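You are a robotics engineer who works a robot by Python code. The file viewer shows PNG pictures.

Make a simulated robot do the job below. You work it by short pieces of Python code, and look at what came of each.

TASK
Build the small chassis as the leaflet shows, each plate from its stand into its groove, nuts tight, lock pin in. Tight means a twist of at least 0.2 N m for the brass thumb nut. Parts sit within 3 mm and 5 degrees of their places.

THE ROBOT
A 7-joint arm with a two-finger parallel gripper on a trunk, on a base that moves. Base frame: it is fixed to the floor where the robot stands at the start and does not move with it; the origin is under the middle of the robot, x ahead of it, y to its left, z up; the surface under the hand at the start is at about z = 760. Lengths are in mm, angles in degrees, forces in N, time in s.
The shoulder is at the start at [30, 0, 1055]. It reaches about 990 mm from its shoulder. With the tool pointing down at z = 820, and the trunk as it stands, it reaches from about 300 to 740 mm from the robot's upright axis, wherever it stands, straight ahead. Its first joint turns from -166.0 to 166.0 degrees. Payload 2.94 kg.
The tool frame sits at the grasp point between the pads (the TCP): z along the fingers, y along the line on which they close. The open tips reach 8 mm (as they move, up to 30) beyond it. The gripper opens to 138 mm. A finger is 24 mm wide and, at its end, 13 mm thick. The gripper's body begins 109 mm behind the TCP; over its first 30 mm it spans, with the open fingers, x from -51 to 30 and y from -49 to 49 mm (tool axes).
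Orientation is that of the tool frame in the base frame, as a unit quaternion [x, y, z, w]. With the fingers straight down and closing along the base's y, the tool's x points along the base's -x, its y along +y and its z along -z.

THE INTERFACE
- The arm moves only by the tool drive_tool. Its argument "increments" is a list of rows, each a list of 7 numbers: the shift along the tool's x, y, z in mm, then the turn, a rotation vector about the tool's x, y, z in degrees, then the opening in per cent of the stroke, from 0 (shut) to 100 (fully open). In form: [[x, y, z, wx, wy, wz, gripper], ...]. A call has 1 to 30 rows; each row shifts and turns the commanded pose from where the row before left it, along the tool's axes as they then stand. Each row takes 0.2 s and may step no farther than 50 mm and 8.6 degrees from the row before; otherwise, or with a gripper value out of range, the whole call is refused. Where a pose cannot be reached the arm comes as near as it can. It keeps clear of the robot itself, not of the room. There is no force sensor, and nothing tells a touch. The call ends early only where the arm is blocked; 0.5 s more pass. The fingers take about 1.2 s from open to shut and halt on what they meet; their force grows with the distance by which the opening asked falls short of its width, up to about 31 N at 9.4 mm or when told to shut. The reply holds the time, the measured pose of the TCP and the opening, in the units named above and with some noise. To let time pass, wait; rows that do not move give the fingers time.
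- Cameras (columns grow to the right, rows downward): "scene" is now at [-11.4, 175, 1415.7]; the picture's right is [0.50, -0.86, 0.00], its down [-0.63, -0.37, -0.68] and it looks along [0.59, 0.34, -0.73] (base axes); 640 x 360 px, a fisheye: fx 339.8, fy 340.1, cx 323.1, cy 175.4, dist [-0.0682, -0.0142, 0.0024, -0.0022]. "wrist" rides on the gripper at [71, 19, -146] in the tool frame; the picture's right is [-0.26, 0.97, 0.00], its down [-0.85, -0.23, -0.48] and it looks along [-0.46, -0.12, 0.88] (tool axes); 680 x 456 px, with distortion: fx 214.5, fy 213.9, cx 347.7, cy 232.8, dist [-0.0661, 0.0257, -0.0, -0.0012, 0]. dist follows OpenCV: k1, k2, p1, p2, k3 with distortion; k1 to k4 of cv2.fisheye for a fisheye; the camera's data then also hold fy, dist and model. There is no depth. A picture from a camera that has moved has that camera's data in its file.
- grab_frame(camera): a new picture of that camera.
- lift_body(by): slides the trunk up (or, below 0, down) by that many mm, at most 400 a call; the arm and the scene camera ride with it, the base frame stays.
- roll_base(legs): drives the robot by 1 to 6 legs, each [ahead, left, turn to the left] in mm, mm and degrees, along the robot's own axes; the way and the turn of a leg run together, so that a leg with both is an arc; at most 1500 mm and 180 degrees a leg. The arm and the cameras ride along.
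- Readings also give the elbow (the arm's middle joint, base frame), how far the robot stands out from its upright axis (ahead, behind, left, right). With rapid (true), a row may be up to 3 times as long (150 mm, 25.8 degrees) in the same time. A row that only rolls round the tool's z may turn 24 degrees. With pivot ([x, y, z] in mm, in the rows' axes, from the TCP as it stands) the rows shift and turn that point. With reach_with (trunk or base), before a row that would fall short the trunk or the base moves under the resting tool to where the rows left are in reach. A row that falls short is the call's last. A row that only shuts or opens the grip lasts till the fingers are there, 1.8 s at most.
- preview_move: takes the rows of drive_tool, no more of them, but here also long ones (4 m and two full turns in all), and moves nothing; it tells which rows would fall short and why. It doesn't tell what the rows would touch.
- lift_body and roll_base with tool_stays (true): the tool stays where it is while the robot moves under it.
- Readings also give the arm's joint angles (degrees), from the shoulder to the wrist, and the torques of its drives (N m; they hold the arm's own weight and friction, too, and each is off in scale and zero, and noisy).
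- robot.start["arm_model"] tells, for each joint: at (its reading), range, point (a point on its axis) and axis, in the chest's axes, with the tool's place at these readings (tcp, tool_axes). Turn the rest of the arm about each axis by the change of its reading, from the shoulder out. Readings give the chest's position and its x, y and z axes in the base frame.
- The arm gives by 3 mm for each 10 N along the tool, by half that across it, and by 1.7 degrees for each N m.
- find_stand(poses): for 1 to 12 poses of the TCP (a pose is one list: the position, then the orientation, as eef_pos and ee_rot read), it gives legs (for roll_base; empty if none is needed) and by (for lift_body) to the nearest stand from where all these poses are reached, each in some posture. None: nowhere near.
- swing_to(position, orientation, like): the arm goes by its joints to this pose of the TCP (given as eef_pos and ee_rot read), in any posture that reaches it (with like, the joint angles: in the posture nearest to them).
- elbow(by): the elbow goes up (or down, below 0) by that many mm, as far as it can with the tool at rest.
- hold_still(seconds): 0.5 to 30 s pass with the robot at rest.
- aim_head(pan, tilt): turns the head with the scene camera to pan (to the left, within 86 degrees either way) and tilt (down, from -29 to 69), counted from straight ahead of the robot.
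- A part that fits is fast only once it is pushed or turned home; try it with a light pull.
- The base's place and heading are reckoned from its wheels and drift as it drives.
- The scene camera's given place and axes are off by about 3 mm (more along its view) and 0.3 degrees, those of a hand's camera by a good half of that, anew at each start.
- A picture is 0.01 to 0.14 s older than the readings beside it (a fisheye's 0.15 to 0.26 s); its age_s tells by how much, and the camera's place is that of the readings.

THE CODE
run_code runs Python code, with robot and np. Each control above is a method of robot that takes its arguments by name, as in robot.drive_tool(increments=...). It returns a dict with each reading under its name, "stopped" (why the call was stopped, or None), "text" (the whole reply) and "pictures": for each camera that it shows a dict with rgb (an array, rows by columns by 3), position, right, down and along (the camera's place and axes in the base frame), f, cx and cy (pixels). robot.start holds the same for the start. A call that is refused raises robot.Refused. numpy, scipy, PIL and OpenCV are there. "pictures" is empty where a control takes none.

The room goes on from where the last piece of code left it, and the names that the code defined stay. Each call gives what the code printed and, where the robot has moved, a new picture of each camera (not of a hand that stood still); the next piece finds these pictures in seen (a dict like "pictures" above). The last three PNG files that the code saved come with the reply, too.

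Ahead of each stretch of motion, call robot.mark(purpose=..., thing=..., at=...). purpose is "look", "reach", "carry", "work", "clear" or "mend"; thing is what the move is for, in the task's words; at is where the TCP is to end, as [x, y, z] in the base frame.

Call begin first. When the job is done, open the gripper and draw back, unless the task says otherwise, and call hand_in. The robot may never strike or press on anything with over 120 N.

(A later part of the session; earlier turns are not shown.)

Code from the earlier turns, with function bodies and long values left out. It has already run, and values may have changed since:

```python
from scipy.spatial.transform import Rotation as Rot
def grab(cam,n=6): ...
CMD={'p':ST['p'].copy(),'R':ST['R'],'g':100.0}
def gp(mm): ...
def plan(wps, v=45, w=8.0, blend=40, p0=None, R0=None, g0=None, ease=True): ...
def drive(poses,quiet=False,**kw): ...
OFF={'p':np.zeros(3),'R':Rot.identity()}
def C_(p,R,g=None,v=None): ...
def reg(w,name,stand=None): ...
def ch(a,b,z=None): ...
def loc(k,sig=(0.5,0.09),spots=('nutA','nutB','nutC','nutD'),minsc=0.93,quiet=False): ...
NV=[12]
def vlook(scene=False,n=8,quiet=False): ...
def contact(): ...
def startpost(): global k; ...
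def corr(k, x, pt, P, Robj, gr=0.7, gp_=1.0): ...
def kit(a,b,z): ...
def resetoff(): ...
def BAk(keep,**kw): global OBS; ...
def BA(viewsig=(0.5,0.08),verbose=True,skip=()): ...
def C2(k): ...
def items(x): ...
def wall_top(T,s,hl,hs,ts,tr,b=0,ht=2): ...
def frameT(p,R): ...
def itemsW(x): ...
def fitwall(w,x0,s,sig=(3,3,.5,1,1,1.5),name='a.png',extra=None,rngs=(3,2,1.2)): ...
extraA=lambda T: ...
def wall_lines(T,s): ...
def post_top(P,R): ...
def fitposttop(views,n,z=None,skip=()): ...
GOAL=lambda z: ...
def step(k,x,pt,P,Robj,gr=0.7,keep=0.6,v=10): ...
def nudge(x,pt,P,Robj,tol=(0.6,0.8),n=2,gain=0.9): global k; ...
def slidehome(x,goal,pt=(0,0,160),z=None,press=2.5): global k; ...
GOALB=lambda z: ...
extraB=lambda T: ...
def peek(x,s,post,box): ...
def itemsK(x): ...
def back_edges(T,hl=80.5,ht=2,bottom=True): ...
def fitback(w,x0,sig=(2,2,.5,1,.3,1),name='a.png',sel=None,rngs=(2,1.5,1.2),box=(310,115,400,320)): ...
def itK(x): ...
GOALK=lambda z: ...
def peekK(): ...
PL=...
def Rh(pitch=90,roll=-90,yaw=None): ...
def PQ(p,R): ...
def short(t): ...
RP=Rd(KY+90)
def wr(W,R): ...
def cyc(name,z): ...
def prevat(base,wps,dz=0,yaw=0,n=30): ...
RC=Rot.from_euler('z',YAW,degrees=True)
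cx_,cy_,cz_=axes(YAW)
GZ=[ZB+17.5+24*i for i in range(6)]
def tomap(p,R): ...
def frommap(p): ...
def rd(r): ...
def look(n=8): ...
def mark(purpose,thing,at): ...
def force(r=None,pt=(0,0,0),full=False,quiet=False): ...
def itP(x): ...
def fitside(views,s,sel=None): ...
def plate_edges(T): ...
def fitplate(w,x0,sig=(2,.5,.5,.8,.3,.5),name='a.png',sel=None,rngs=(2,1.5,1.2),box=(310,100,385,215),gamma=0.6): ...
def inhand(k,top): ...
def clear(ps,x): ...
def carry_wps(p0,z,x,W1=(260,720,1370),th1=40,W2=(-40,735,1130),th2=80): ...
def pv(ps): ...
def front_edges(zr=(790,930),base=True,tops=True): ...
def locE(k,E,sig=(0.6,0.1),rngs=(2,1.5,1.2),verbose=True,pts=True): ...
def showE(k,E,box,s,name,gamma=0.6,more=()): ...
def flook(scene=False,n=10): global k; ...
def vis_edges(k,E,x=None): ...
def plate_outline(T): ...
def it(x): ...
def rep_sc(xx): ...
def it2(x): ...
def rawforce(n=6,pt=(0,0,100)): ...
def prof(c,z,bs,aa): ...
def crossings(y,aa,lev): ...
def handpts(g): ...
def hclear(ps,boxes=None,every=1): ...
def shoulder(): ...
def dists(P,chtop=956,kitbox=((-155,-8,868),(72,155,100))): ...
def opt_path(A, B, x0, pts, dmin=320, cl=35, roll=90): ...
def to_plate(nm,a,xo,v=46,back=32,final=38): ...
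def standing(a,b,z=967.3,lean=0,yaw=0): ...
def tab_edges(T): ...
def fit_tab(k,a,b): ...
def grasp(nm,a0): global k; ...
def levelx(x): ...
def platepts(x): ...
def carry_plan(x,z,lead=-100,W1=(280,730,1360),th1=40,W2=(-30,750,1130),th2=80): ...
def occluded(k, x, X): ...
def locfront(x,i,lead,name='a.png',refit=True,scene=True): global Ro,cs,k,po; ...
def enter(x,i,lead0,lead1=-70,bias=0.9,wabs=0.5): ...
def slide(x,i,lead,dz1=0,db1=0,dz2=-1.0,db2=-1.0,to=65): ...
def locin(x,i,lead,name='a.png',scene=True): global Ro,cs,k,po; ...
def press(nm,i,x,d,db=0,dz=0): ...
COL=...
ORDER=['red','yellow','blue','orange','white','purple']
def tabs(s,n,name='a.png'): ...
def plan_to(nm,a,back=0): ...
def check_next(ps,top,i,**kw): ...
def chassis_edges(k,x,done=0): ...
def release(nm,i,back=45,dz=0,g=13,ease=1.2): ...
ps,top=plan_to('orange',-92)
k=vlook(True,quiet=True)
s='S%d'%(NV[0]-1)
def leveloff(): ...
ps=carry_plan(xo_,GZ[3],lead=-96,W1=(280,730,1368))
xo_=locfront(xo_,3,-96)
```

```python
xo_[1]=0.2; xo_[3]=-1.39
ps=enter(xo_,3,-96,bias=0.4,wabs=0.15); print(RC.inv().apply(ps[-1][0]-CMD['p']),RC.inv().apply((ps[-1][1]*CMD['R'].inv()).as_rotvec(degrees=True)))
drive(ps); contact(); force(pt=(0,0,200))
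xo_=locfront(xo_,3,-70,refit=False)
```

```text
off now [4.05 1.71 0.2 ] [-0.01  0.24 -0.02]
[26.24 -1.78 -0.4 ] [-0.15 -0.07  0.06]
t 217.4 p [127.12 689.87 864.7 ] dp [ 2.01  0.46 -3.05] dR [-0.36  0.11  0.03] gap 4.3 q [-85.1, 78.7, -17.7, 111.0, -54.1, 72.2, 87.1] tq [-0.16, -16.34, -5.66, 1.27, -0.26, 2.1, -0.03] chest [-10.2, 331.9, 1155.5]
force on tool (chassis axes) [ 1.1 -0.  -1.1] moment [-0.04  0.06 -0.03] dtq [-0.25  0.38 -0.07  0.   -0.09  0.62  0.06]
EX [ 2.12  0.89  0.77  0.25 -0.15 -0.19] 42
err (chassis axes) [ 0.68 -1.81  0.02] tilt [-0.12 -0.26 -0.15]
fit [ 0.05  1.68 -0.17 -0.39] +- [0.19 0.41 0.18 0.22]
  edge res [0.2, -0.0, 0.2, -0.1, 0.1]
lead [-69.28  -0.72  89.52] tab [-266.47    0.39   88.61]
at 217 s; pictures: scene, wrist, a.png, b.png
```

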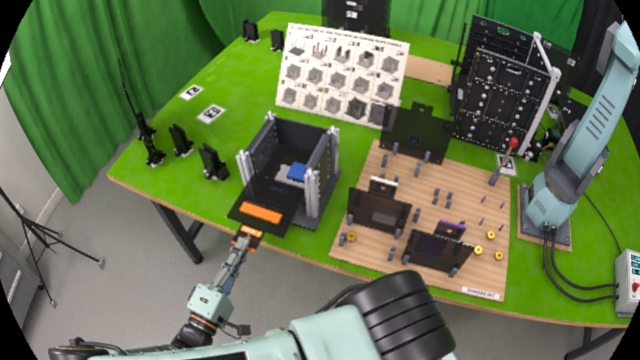

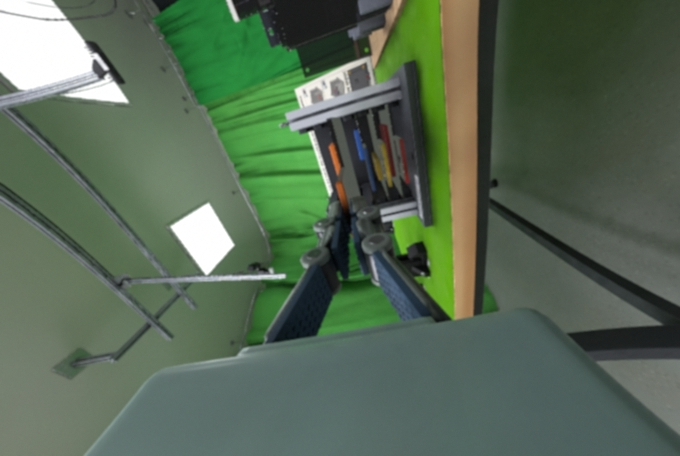

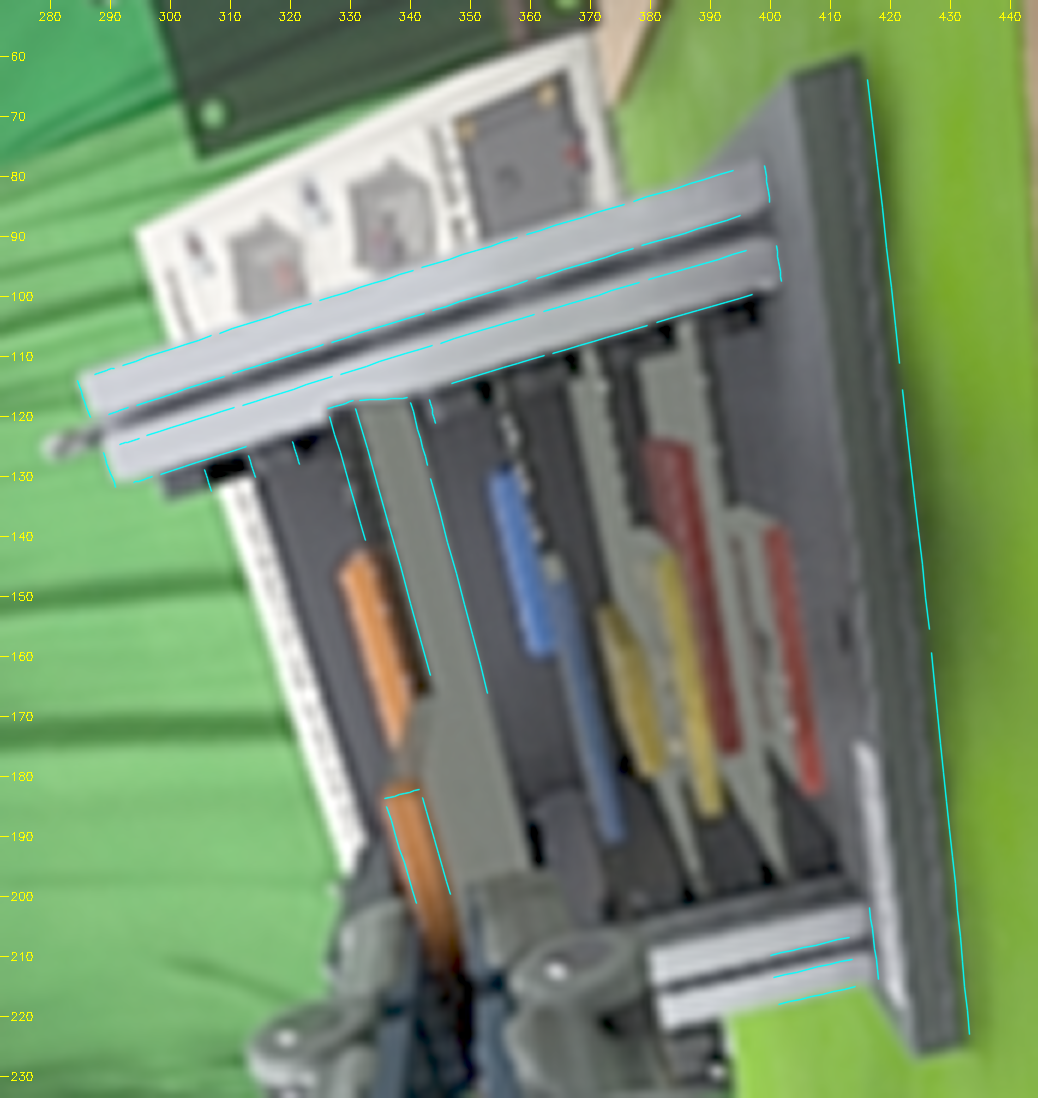

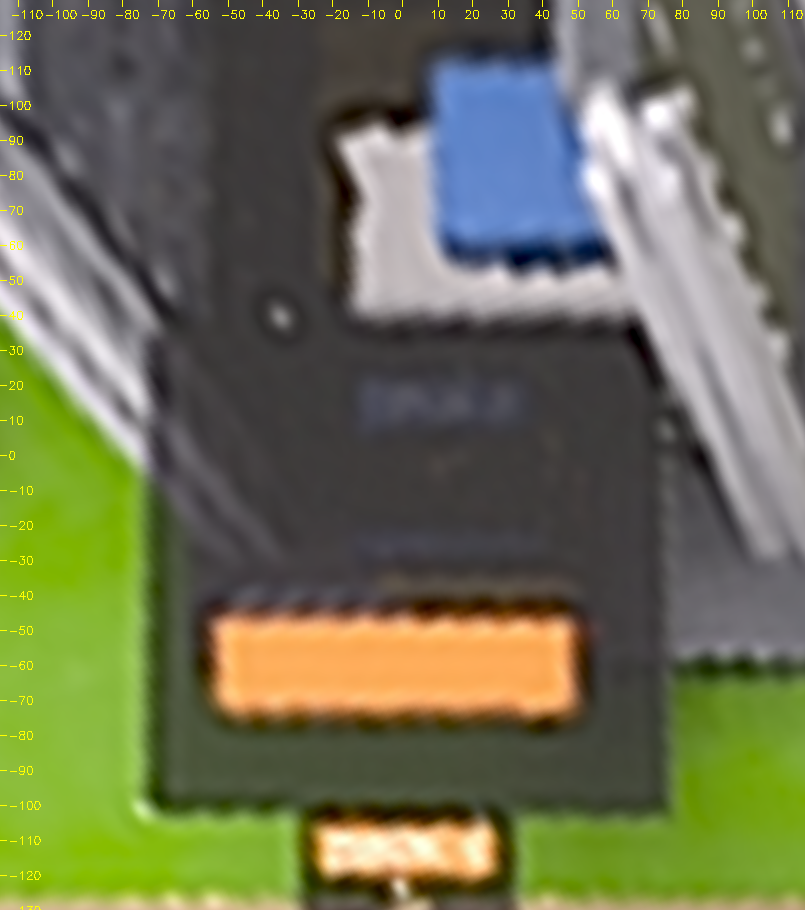

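```python
slide(xo_,3,-69.3,dz1=0.1,db1=0.7,dz2=-0.8,db2=0.0,to=65)
locin(xo_,3,65)
```

```text
force on tool (chassis axes) [ 1.8  0.1 -1.9] moment [-0.04  0.09 -0.01] dtq [-0.32  0.67 -0.29  0.06  0.01  1.05  0.05]
t 220.3 p [258.64 700.71 865.2 ] dp [-0.34  0.49 -1.85] dR [-0.18 -0.06 -0.14] gap 4.3 q [-76.5, 84.5, -28.6, 114.7, -66.9, 58.2, 94.1] tq [0.47, -15.23, -7.52, 2.05, 0.13, 2.28, -0.07] chest [-10.0, 331.9, 1155.5]
force on tool (chassis axes) [ 1.3  0.2 -1.4] moment [-0.01  0.16 -0.03] dtq [0.38 0.55 0.1  0.03 0.05 0.8  0.02]
EX [ 1.46  1.78  3.21  0.11  0.04 -0.39] 44
err (chassis axes) [-1.81 -2.38 -0.08] tilt [-0.01 -0.09 -0.38]
err (chassis axes) [-1.8  -1.07 -0.39] tilt [-0.01 -0.09 -0.38]
at 220 s; pictures: scene, wrist, a.png, b.png
```

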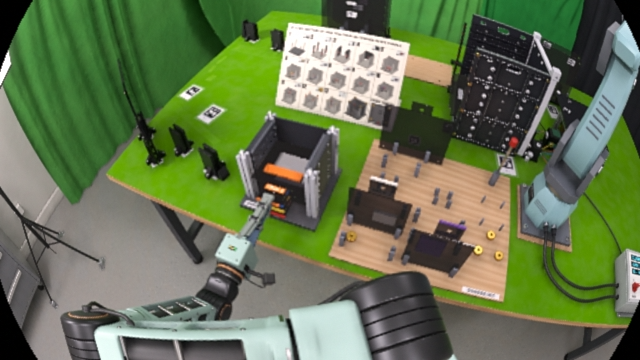

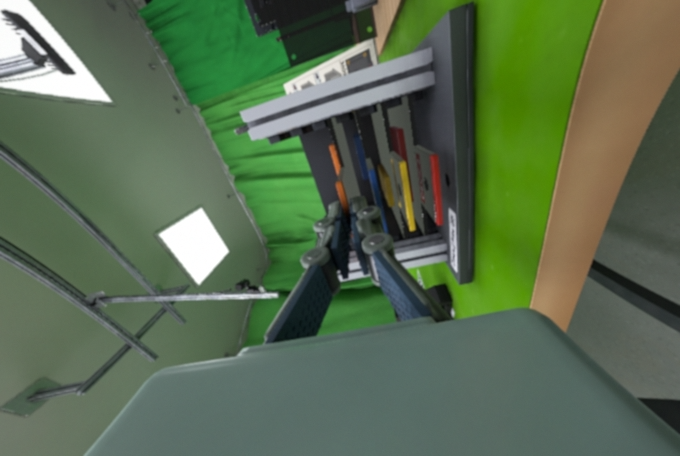

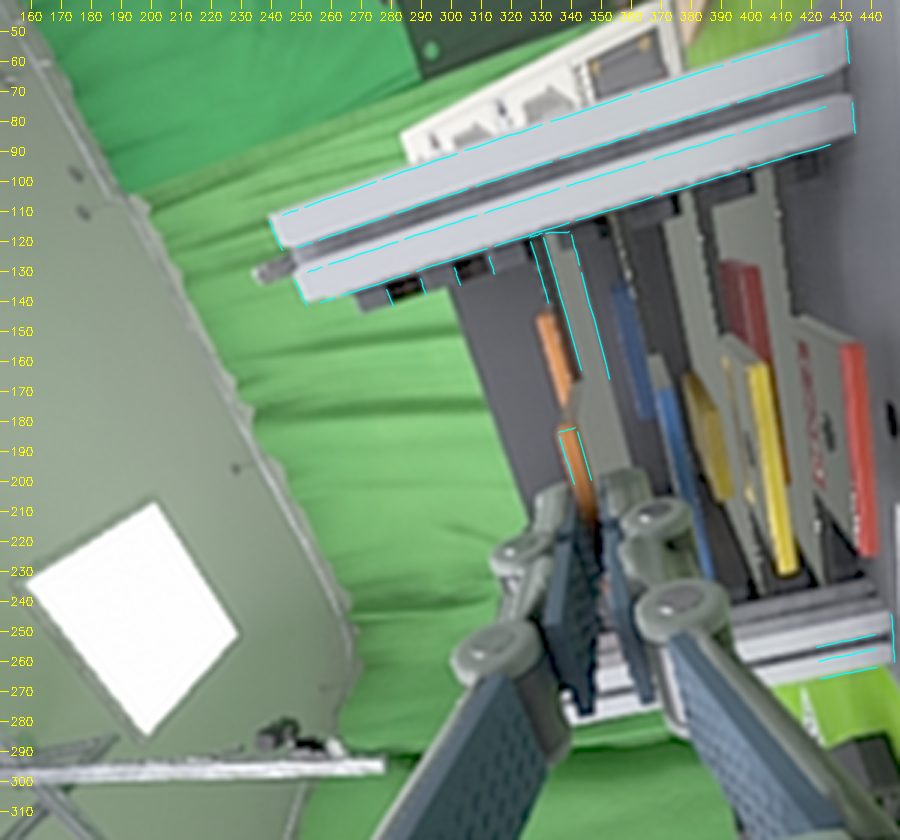

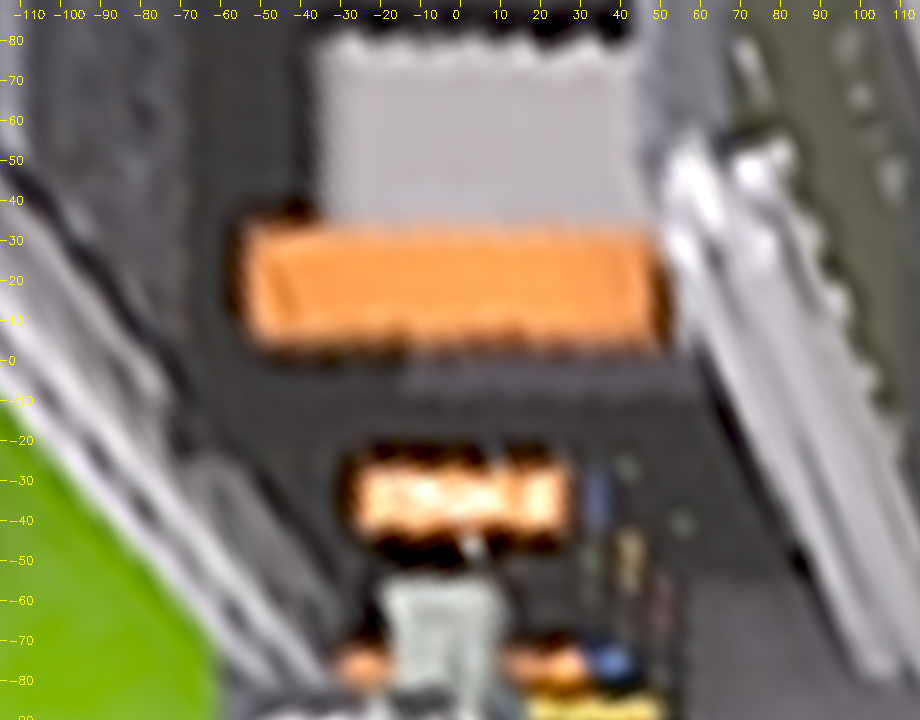

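```python
press('orange',3,xo_,12,db=0.3,dz=-0.2)
def tabs_side(s,n):
    c=C2(s); out=[]
    for i in range(n):
        a_=np.arange(-134,-110,0.1); y=COL[ORDER[i]](prof(c,GZ[i]-1.1,np.arange(-27,-22,1.),a_)); j=y.argmax(); h=(y[j]+max(y.min(),0))/2; lo=hi=j
        while lo>0 and y[lo]>h: lo-=1
        while hi<len(y)-1 and y[hi]>h: hi+=1
        out.append((ORDER[i],round((a_[lo]+a_[hi])/2,1),round(a_[hi]-a_[lo],1)))
    print(out)
tabs_side('S%d'%(NV[0]-1),4); tabs_side('S%d'%(NV[0]-2),4)
```

```text
t 221.2 p [270.87 702.49 866.6 ] dp [-0.05  1.07 -0.25] dR [-0.13  0.23 -0.08] gap 4.3 q [-75.5, 85.0, -29.8, 114.6, -68.2, 57.0, 94.5] tq [1.87, -14.49, -8.78, 3.01, 0.39, 2.35, 0.02] chest [-10.2, 332.0, 1155.5]
force on tool (chassis axes) [-2.3  1.  -1.7] moment [-0.08  0.16 -0.09] dtq [ 1.78  1.28 -0.95  1.    0.3   0.87  0.11]
EX [ 1.75 -0.1   2.78  0.08  0.18 -0.27] 44
err (chassis axes) [ 0.93 -0.81  0.2 ] tilt [-0.11  0.04 -0.3 ]
err (chassis axes) [0.93 0.22 0.32] tilt [-0.11  0.04 -0.3 ]
[('red', np.float64(-119.4), np.float64(8.3)), ('yellow', np.float64(-119.1), np.float64(8.3)), ('blue', np.float64(-119.2), np.float64(6.9)), ('orange', np.float64(-120.5), np.float64(7.9))]
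[('red', np.float64(-119.3), np.float64(8.4)), ('yellow', np.float64(-119.2), np.float64(8.4)), ('blue', np.float64(-118.6), np.float64(6.4)), ('orange', np.float64(-132.6), np.float64(2.9))]
at 221 s; pictures: scene, wrist, a.png, b.png
```

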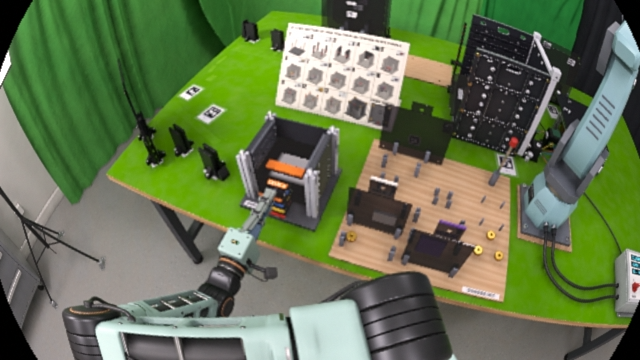

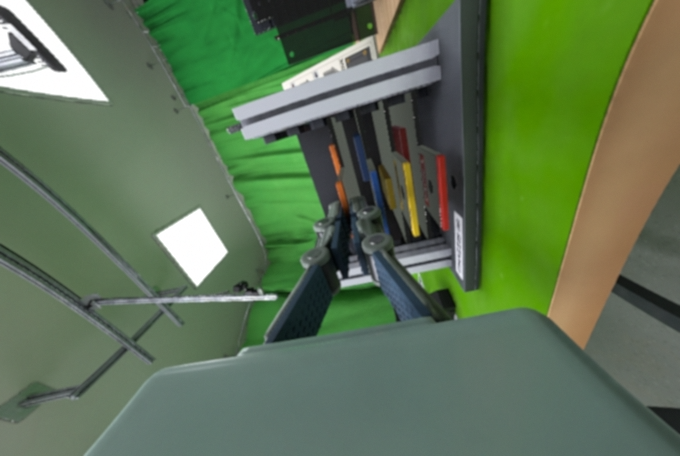

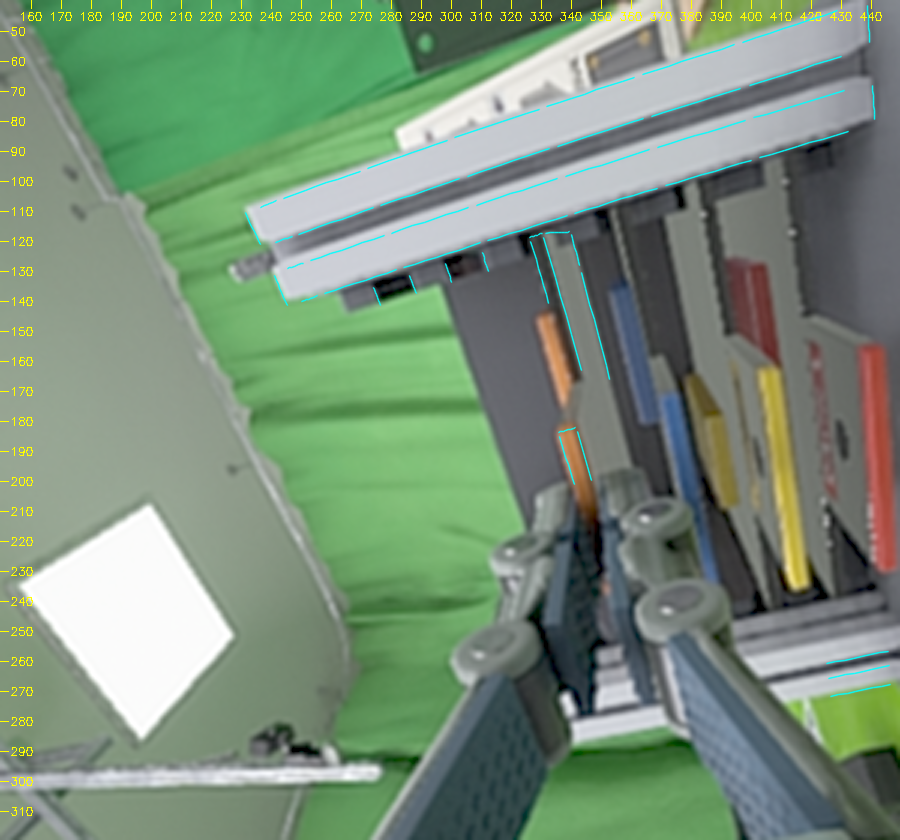

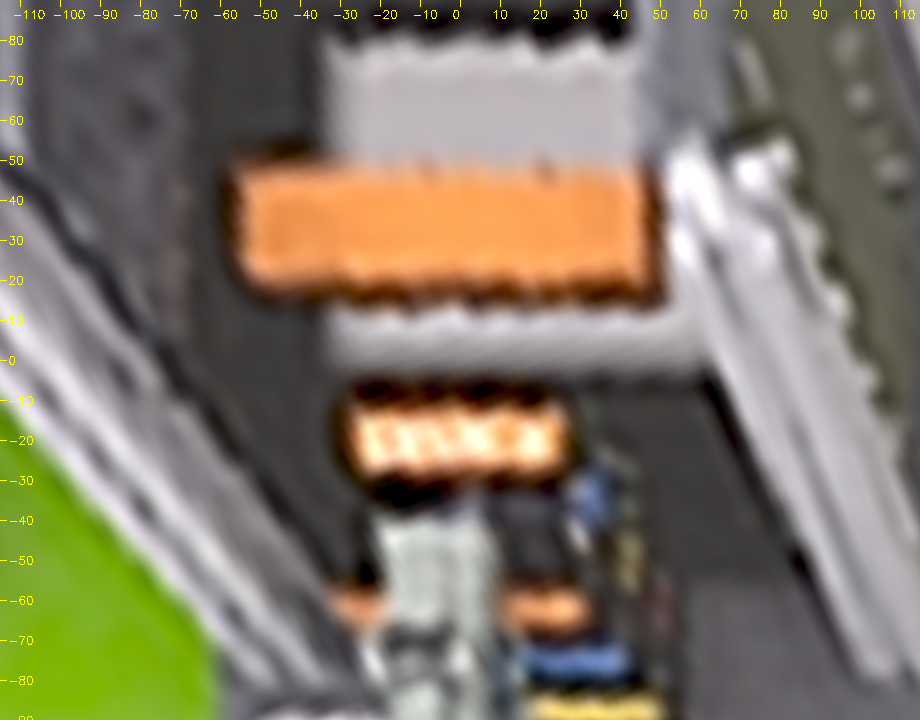

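```python
def leave_to(nm,i,nxt,a,ease=0.8,dz=-0.4):
    global ps,top
    R=CMD['R']; p0=CMD['p']+RC.apply([-ease,0,dz]); sv=dict(CMD)
    CMD.update(p=p0,g=gp(13)); 
    resetoff(); OFF['p']=np.array([-1.5,0.3,0]); top=kit(a,PL[nxt][1],972); A=(p0-46*cx_,90); B=(top+[0,0,75],0)
    xo,f=opt_path(A,B,np.r_[192,717,970,53,254,652,1035,28],handpts(gp(18))); print(xo,f)
    wps=[(A[0],None,gp(13),20),(xo[:3],Rh(xo[3],90),gp(18)),(xo[4:7],Rh(xo[7],90),gp(18)),C_(top+[0,0,75],RP,gp(18)),C_(top+[0,0,38],RP,gp(18),25)]
    ps=plan(wps,v=46,w=7.5,blend=[8,50,50,25]); CMD.update(sv)
    ps=[(p0,R,0),(p0,R,gp(13))]+ps; print(len(ps),pv(ps)); hclear(ps[2:])
leave_to('orange',3,'white',-155.5); check_next(ps,top,4)
```

```text
[ 189.02  705.99  970.17   59.75  257.79  672.   1019.24   35.19] 15.592589198202743
20 OK
[260. 701. 866.] chassis 0 kit 153 | [241. 699. 866.] chassis 7 kit 163 | [223. 698. 870.] chassis 25 kit 164 | [215. 700. 893.] chassis 33 kit 168 | [207. 702. 917.] chassis 39 kit 171 | [200. 703. 940.] chassis 45 kit 174 | [200. 702. 962.] chassis 45 kit 173 | [208. 697. 980.] chassis 43 kit 166 | [225. 688. 996.] chassis 38 kit 155 | [ 245.  676. 1010.] chassis 35 kit 141 | [ 265.  653. 1020.] chassis 36 kit 117 | [ 285.  617. 1026.] chassis 38 kit 81 | [ 305.  577. 1032.] chassis 46 kit 48 | [ 324.  537. 1037.] chassis 74 kit 38 | [ 344.  497. 1042.] chassis 112 kit 45 | [ 360.  463. 1043.] chassis 143 kit 47 | [ 363.  458. 1022.] chassis 141 kit 26 | [ 363.  458. 1010.] chassis 139 kit 14 | 
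27 OK
at 221 s; pictures: scene, wrist
```

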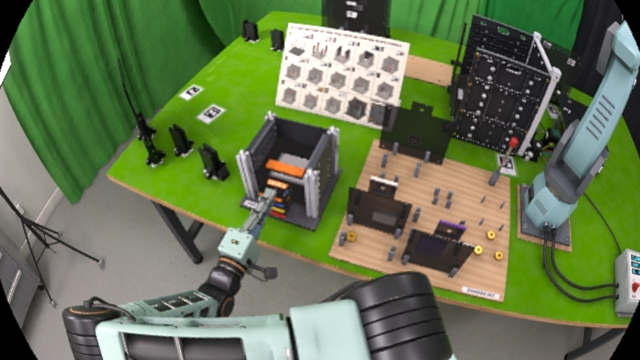

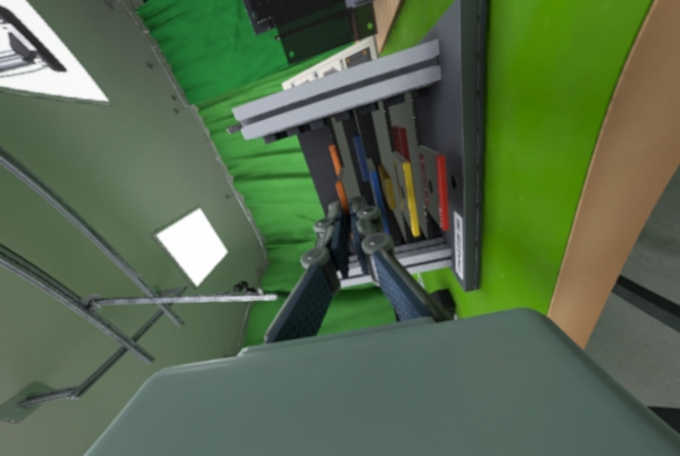

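```python
def run_leave(nm,i,nxt,n=5):
    global k,s
    mark('clear',nm+' plate',ps[n-1][0]); drive(ps[:n],quiet=True)
    s='S%d'%NV[0]; NV[0]+=1; reg(grab('scene',8),s); loc(s,quiet=True); tabs_side(s,i+1)
    mark('reach',nxt+' plate',top); drive(ps[n:])
    k=vlook(True,quiet=True); s='S%d'%(NV[0]-1)
run_leave('orange',3,'white')
showE(k,tab_edges(standing(-155.5,72.5)),(280,90,420,270),5,'b.png'); fit_tab(k,-155.5,72.5); tabs(s,4)
```

```text
[('red', np.float64(-119.3), np.float64(8.5)), ('yellow', np.float64(-118.9), np.float64(8.1)), ('blue', np.float64(-119.0), np.float64(7.0)), ('orange', np.float64(-118.2), np.float64(7.9))]
t 226.3 p [ 364.3   458.08 1008.2 ] dp [ 1.41 -0.3  -1.8 ] dR [-0.16 -0.   -0.18] gap 16.7 q [-12.5, 15.3, -50.9, 124.7, 16.2, 46.7, -93.1] tq [-0.25, -9.1, -2.77, -5.92, -0.12, -0.05, 0.0] chest [-10.3, 331.8, 1155.9]
vis tool [ 361.76  457.74 1008.77] off [-1.13 -0.64 -1.23] [ 0.05  0.05 -0.18]
fit [-153.53   72.6   967.32    0.71] +- [0.11 0.36 0.3  0.14]
  edge res [1.0, 0.0, None, -0.2, -0.0, 0.6, -0.0]
[('red', np.float64(-119.1), np.float64(9.3)), ('yellow', np.float64(-119.5), np.float64(8.0)), ('blue', np.float64(-119.7), np.float64(7.0)), ('orange', np.float64(-119.0), np.float64(7.9))]
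at 226 s; pictures: scene, wrist, b.png, a.png
```

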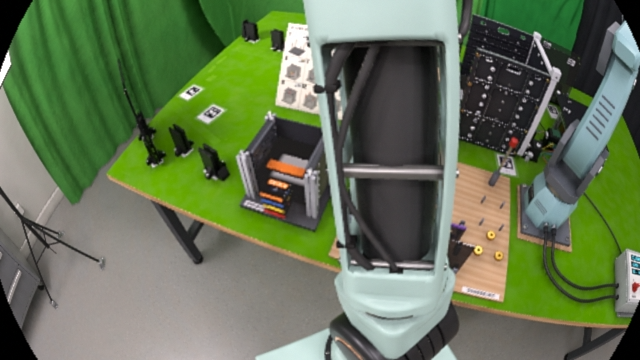

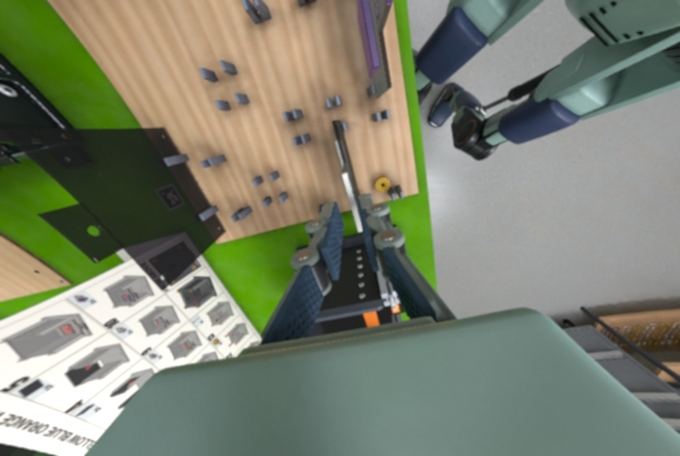

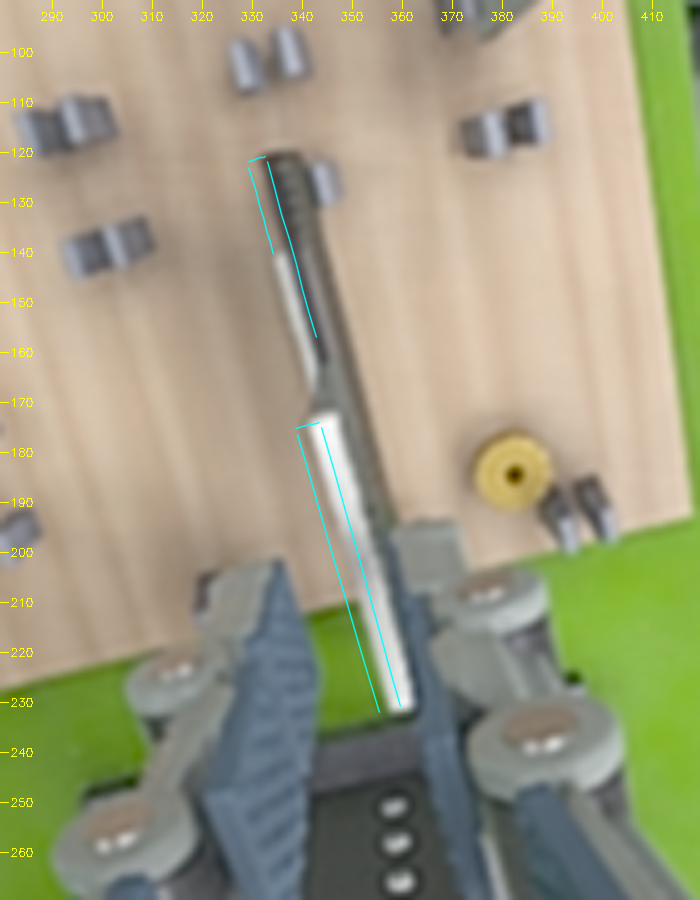

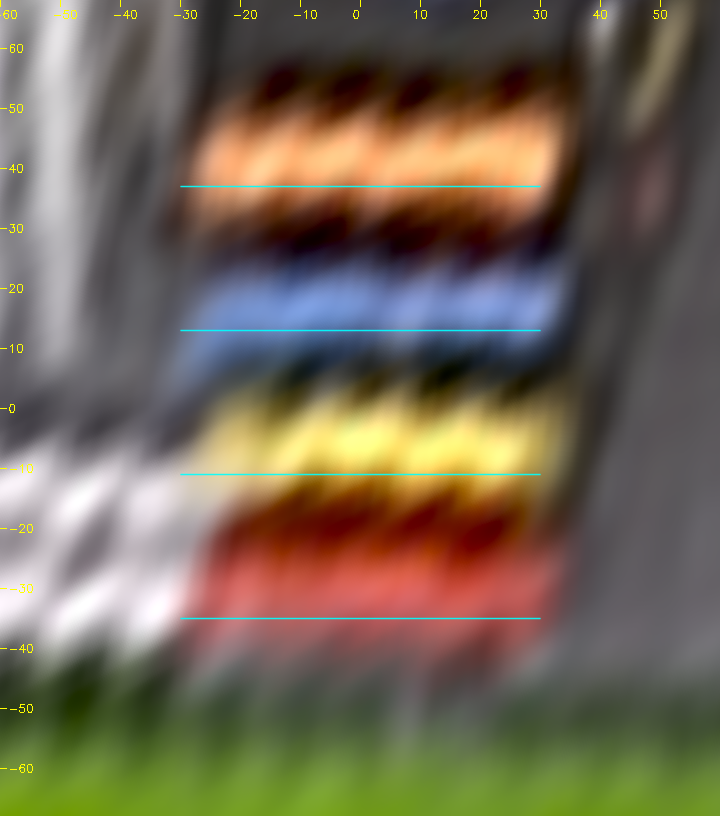

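```python
xt=fit_tab(k,-158.3,72); assert abs(xt[0]+158.3)<1.2
xw=grasp('white',-157.5)
xw=levelx(xw); xw[3]=-1.35; ps=carry_plan(xw,GZ[4],lead=-96,W1=(280,730,1368)); print(len(ps),pv(ps)); clear(ps,xw)
print(pv(ps+[(ps[-1][0]+d*cx_,ps[-1][1],0) for d in (40,80,120,172)]))
```

```text
fit [-158.52   72.3   967.4    -0.45] +- [0.1  0.2  0.28 0.13]
  edge res [0.5, -0.3, 1.0, -0.1, 0.6, 0.0, -0.3]
fit [-158.52   72.3   967.4    -0.44] +- [0.1  0.2  0.28 0.13]
  edge res [0.5, -0.3, 1.0, -0.1, 0.6, 0.0, -0.3]
t 228.4 p [362.36 461.01 972.1 ] dp [ 2.43  2.1  -1.13] dR [-0.28  0.2  -0.35] gap 4.3 q [-8.6, 19.7, -46.9, 127.0, 21.6, 41.4, -97.5] tq [0.18, -9.98, -2.6, -5.52, 0.01, 0.03, -0.06] chest [-10.2, 331.8, 1155.9]
force on tool (chassis axes) [-0.1 -0.3 -0.4] moment [-0.04 -0.03 -0.01] dtq [ 0.09 -0.    0.09 -0.18  0.08  0.05 -0.02]
vis tool [360.09 459.39 973.41] off [0.16 0.47 0.18] [-0.04  0.24 -0.27]
x0 [ 1.    0.3   6.11  0.2  -0.07  0.06]
fit [ 1.66  0.19  6.18 -0.03 -0.15 -0.04] +- [0.2  0.12 0.47 0.05 0.13 0.12]
  edge res [0.1, -0.7, 0.2, 0.1, -0.0, -0.3, 0.0, -0.0, 0.7]
26 OK
[360. 459. 985.] far [360. 459. 785.] chassis 75 kit 0
[ 360.  459. 1009.] far [360. 459. 809.] chassis 75 kit 0
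[ 360.  459. 1044.] far [360. 459. 844.] chassis 75 kit 0
[ 360.  459. 1086.] far [360. 459. 886.] chassis 75 kit 0
[ 360.  459. 1128.] far [360. 459. 928.] chassis 75 kit 0
[ 360.  459. 1169.] far [360. 459. 969.] chassis 76 kit 0
[ 364.  473. 1196.] far [371. 473. 996.] chassis 72 kit 25
[ 378.  516. 1190.] far [406. 518. 992.] chassis 38 kit 21
[ 392.  559. 1184.] far [441. 563. 991.] chassis 31 kit 25
[ 405.  602. 1179.] far [475. 608. 991.] chassis 32 kit 56
[ 419.  646. 1173.] far [508. 653. 994.] chassis 38 kit 98
[ 433.  689. 1167.] far [540. 697. 998.] chassis 65 kit 141
[ 435.  724. 1159.] far [ 559.  734. 1003.] chassis 86 kit 174
[ 417.  745. 1148.] far [ 559.  756. 1009.] chassis 91 kit 186
[ 379.  752. 1135.] far [ 539.  764. 1015.] chassis 80 kit 181
[ 339.  757. 1120.] far [ 513.  770. 1022.] chassis 71 kit 178
[ 298.  762. 1106.] far [ 483.  776. 1031.] chassis 74 kit 179
[ 258.  766. 1091.] far [ 451.  780. 1041.] chassis 84 kit 183
[ 221.  761. 1071.] far [ 418.  775. 1041.] chassis 84 kit 177
[ 187.  745. 1047.] far [ 385.  760. 1025.] chassis 68 kit 158
[ 154.  727. 1021.] far [ 353.  742. 1008.] chassis 51 kit 138
[121. 709. 995.] far [320. 723. 990.] chassis 34 kit 119
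[ 90. 692. 969.] far [290. 707. 973.] chassis 27 kit 103
[ 88. 689. 939.] far [288. 703. 944.] chassis 23 kit 99
[ 95. 689. 908.] far [294. 703. 913.] chassis 17 kit 99
[ 98. 689. 892.] far [298. 704. 898.] chassis 13 kit 99
OK
at 228 s; pictures: scene, wrist, a.png
```

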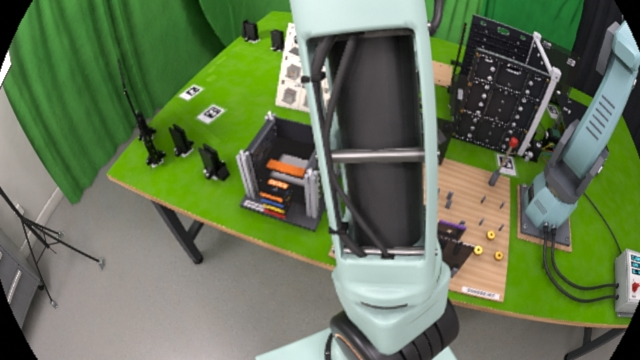

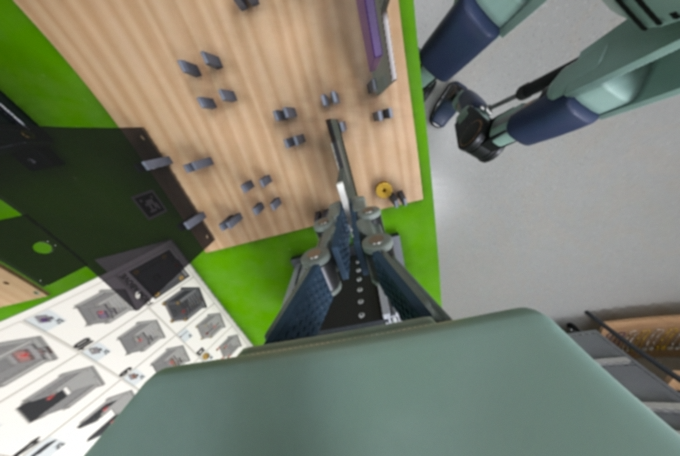

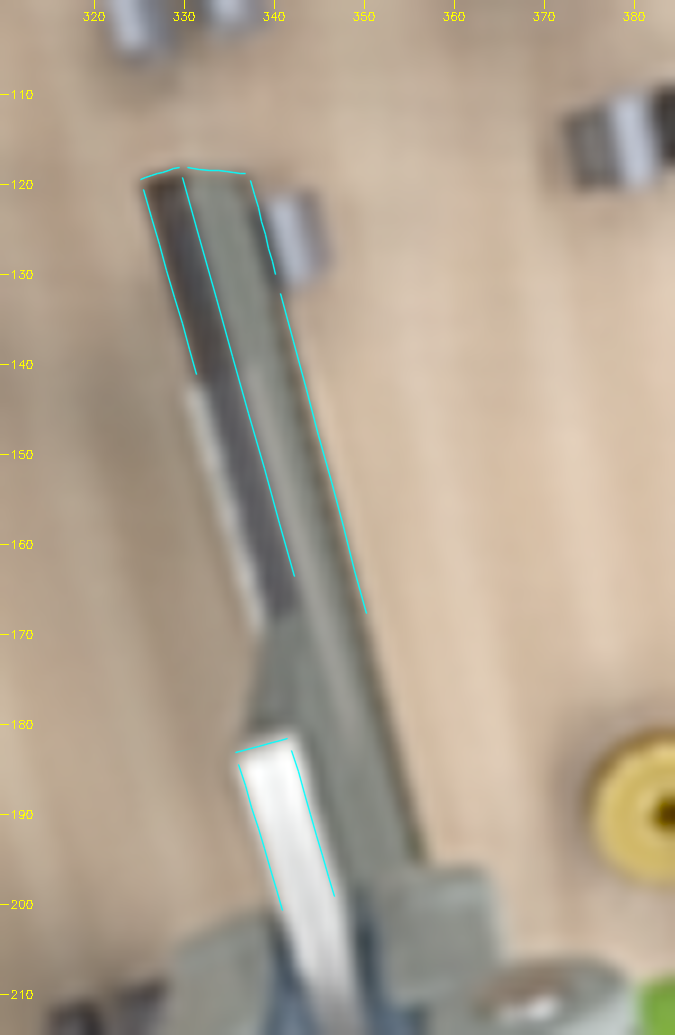

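```python
def leveloff(): OFF['p']=RC.apply([4.2,0.2,0.3]); OFF['R']=Rot.from_rotvec(RC.apply([-0.1,0.2,0.05]),degrees=True)
ps=carry_plan(xw,GZ[4],lead=-96,W1=(280,730,1368)); assert pv(ps)=='OK'
mark('carry','white plate',ch(-128,0,GZ[4]))
drive(ps); contact(); force(pt=(0,0,200))
xw=locfront(xw,4,-96)
```

```text
t 234.1 p [101.03 690.33 890.4 ] dp [ 2.43  1.59 -1.44] dR [-0.1   0.16  0.13] gap 4.3 q [-102.4, 81.1, -32.1, 111.9, -36.3, 63.3, 71.1] tq [-0.14, -15.35, -6.8, 1.84, -0.77, 2.0, -0.12] chest [-10.4, 332.2, 1152.9]
force on tool (chassis axes) [ 2.   0.6 -0.9] moment [ 0.05  0.09 -0.05] dtq [-0.23  0.33  0.54  0.05  0.    0.6  -0.03]
fit [ 1.86 -0.37  6.12 -1.55 -0.13 -0.06] +- [0.15 0.09 0.2  0.04 0.12 0.12]
  edge res [0.5, 0.1, 0.2, -0.6, -0.1, -0.5, 0.2, -0.0, -0.1]
EX [ 1.81 -0.59  0.95  0.2  -0.07 -0.2 ] 43
err (chassis axes) [ 1.04  1.05 -0.99] tilt [ 0.01  0.14 -0.02]
fit [ 0.77  1.23 -0.06 -0.05] +- [0.18 0.38 0.17 0.22]
  edge res [0.2, 0.0, 0.4, -0.0, 0.1]
lead [-94.19   2.07 112.51] tab [-291.39    2.36  113.  ]
at 234 s; pictures: scene, wrist, c.png, a.png, b.png
```

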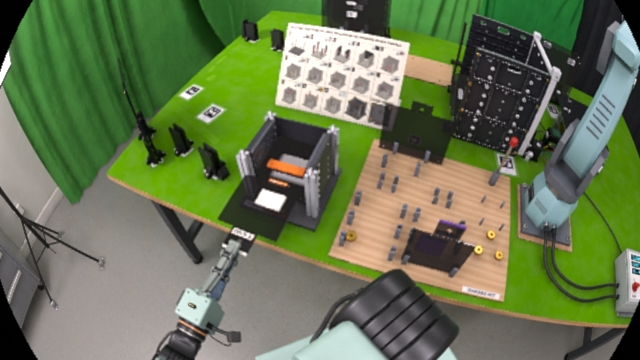

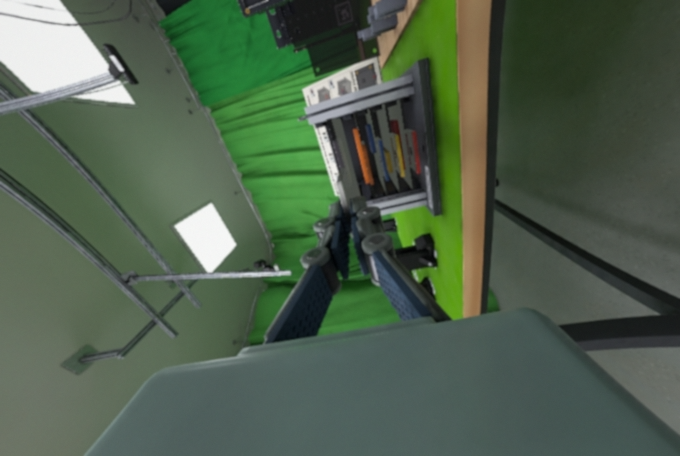

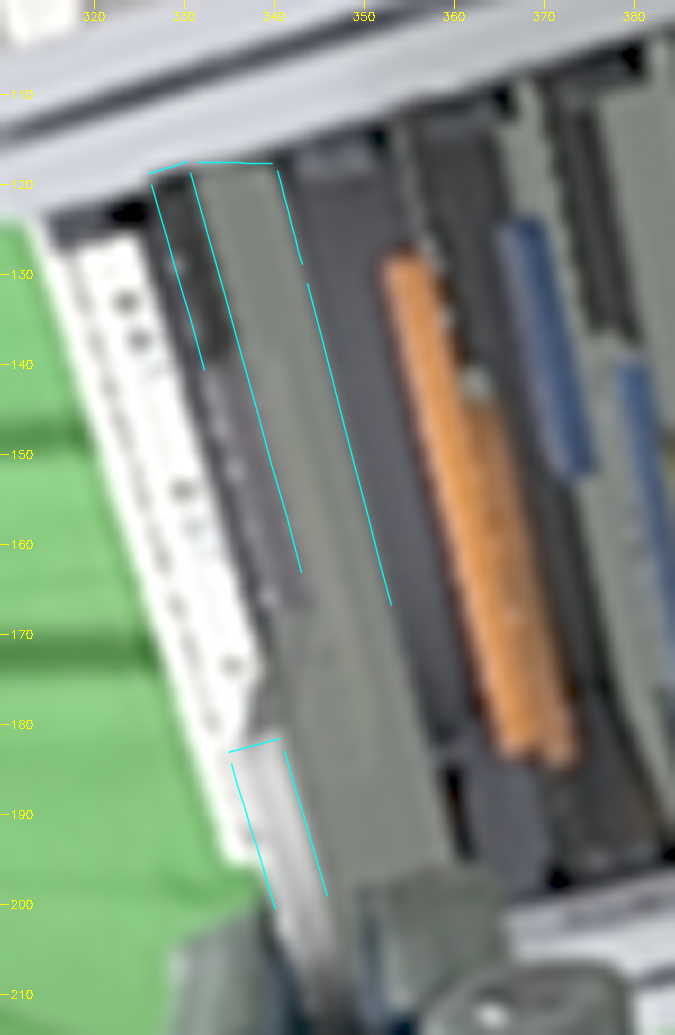

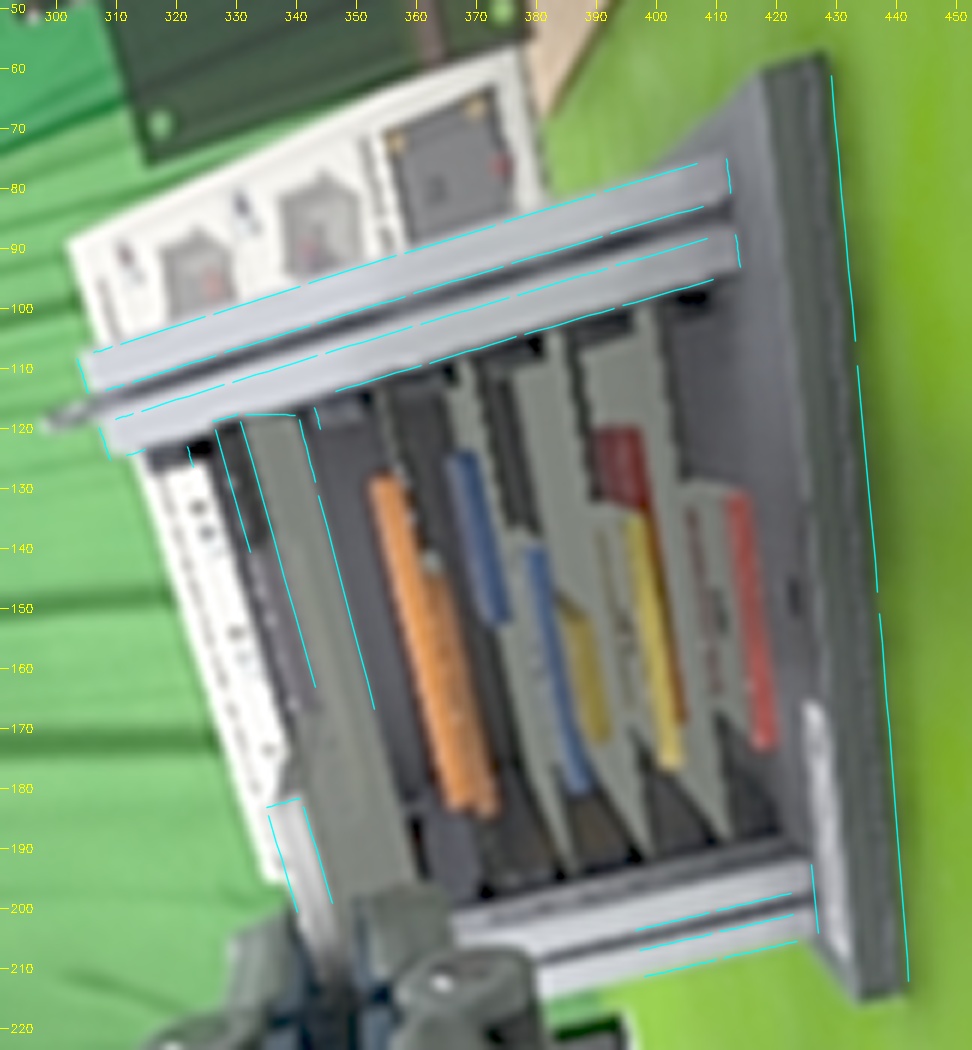

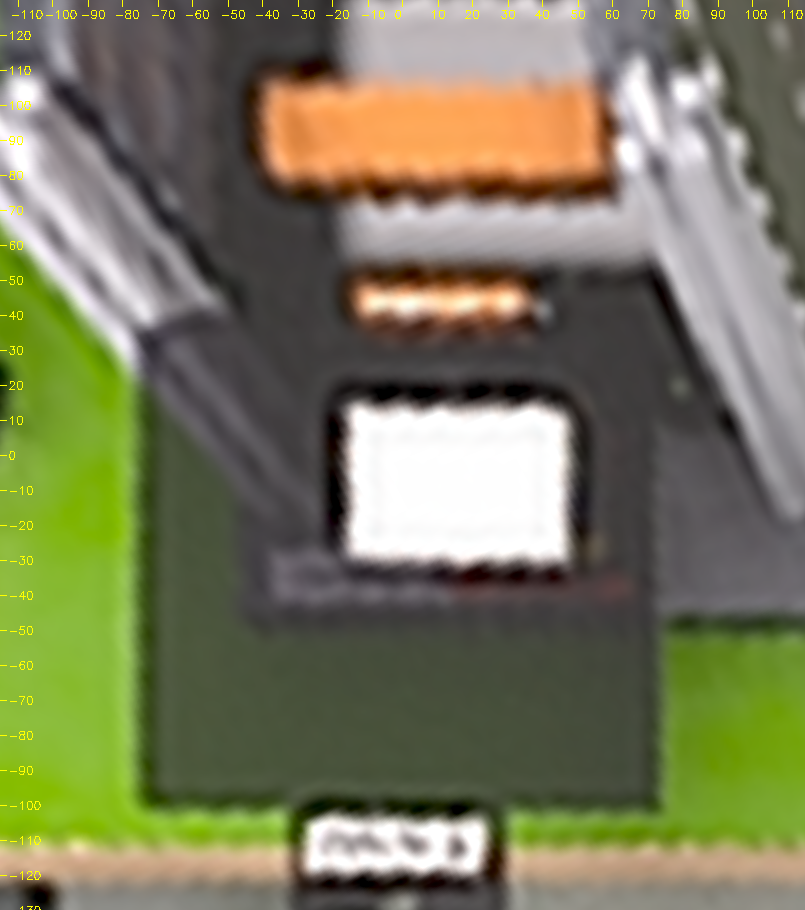

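```python
def slide_direct(x,i,lead,db,dz,dz2=-0.8,db2=0,to=65):
    p1=CMD['p']+RC.apply([5,db,dz]); p2=p1+(-46-lead-5)*cx_
    drive(plan([(p1,None,0,7),(p2,None,0,10)],blend=3),quiet=True); contact(); f=force(pt=(0,0,200))
    assert f[0]>-4 and abs(f[1])<3, 'resistance'
    drive(plan([(p2+RC.apply([to+46,db2,dz2]),None,0,18)])); contact(); force(pt=(0,0,100))
xw[1]=0.2; xw[3]=-1.38
slide_direct(xw,4,-94.7,db=-0.9,dz=0.6)
locin(xw,4,65)
```

```text
force on tool (chassis axes) [ 2.1  0.4 -1.4] moment [0.03 0.09 0.01] dtq [-0.08  0.55  0.05  0.07 -0.04  0.85 -0.02]
t 237.7 p [258.56 702.01 891.4 ] dp [ 0.65  2.13 -0.24] dR [-0.16  0.33 -0.04] gap 5.1 q [-92.3, 91.5, -43.1, 118.1, -47.5, 41.3, 78.9] tq [-0.16, -12.94, -10.66, 4.13, -0.77, 3.2, -0.04] chest [-10.2, 332.4, 1152.9]
force on tool (chassis axes) [ 1.1 -0.3 -4.2] moment [-0.02  0.17 -0.06] dtq [-0.25  1.01 -1.61  0.86 -0.34  1.74  0.05]
EX [ 2.61  0.86  2.21  0.06  0.05 -0.08] 45
err (chassis axes) [-2.18 -1.74  0.98] tilt [-0.05  0.15 -0.14]
err (chassis axes) [-2.18 -1.28  1.51] tilt [-0.05  0.15 -0.14]
at 238 s; pictures: scene, wrist, a.png, b.png
```

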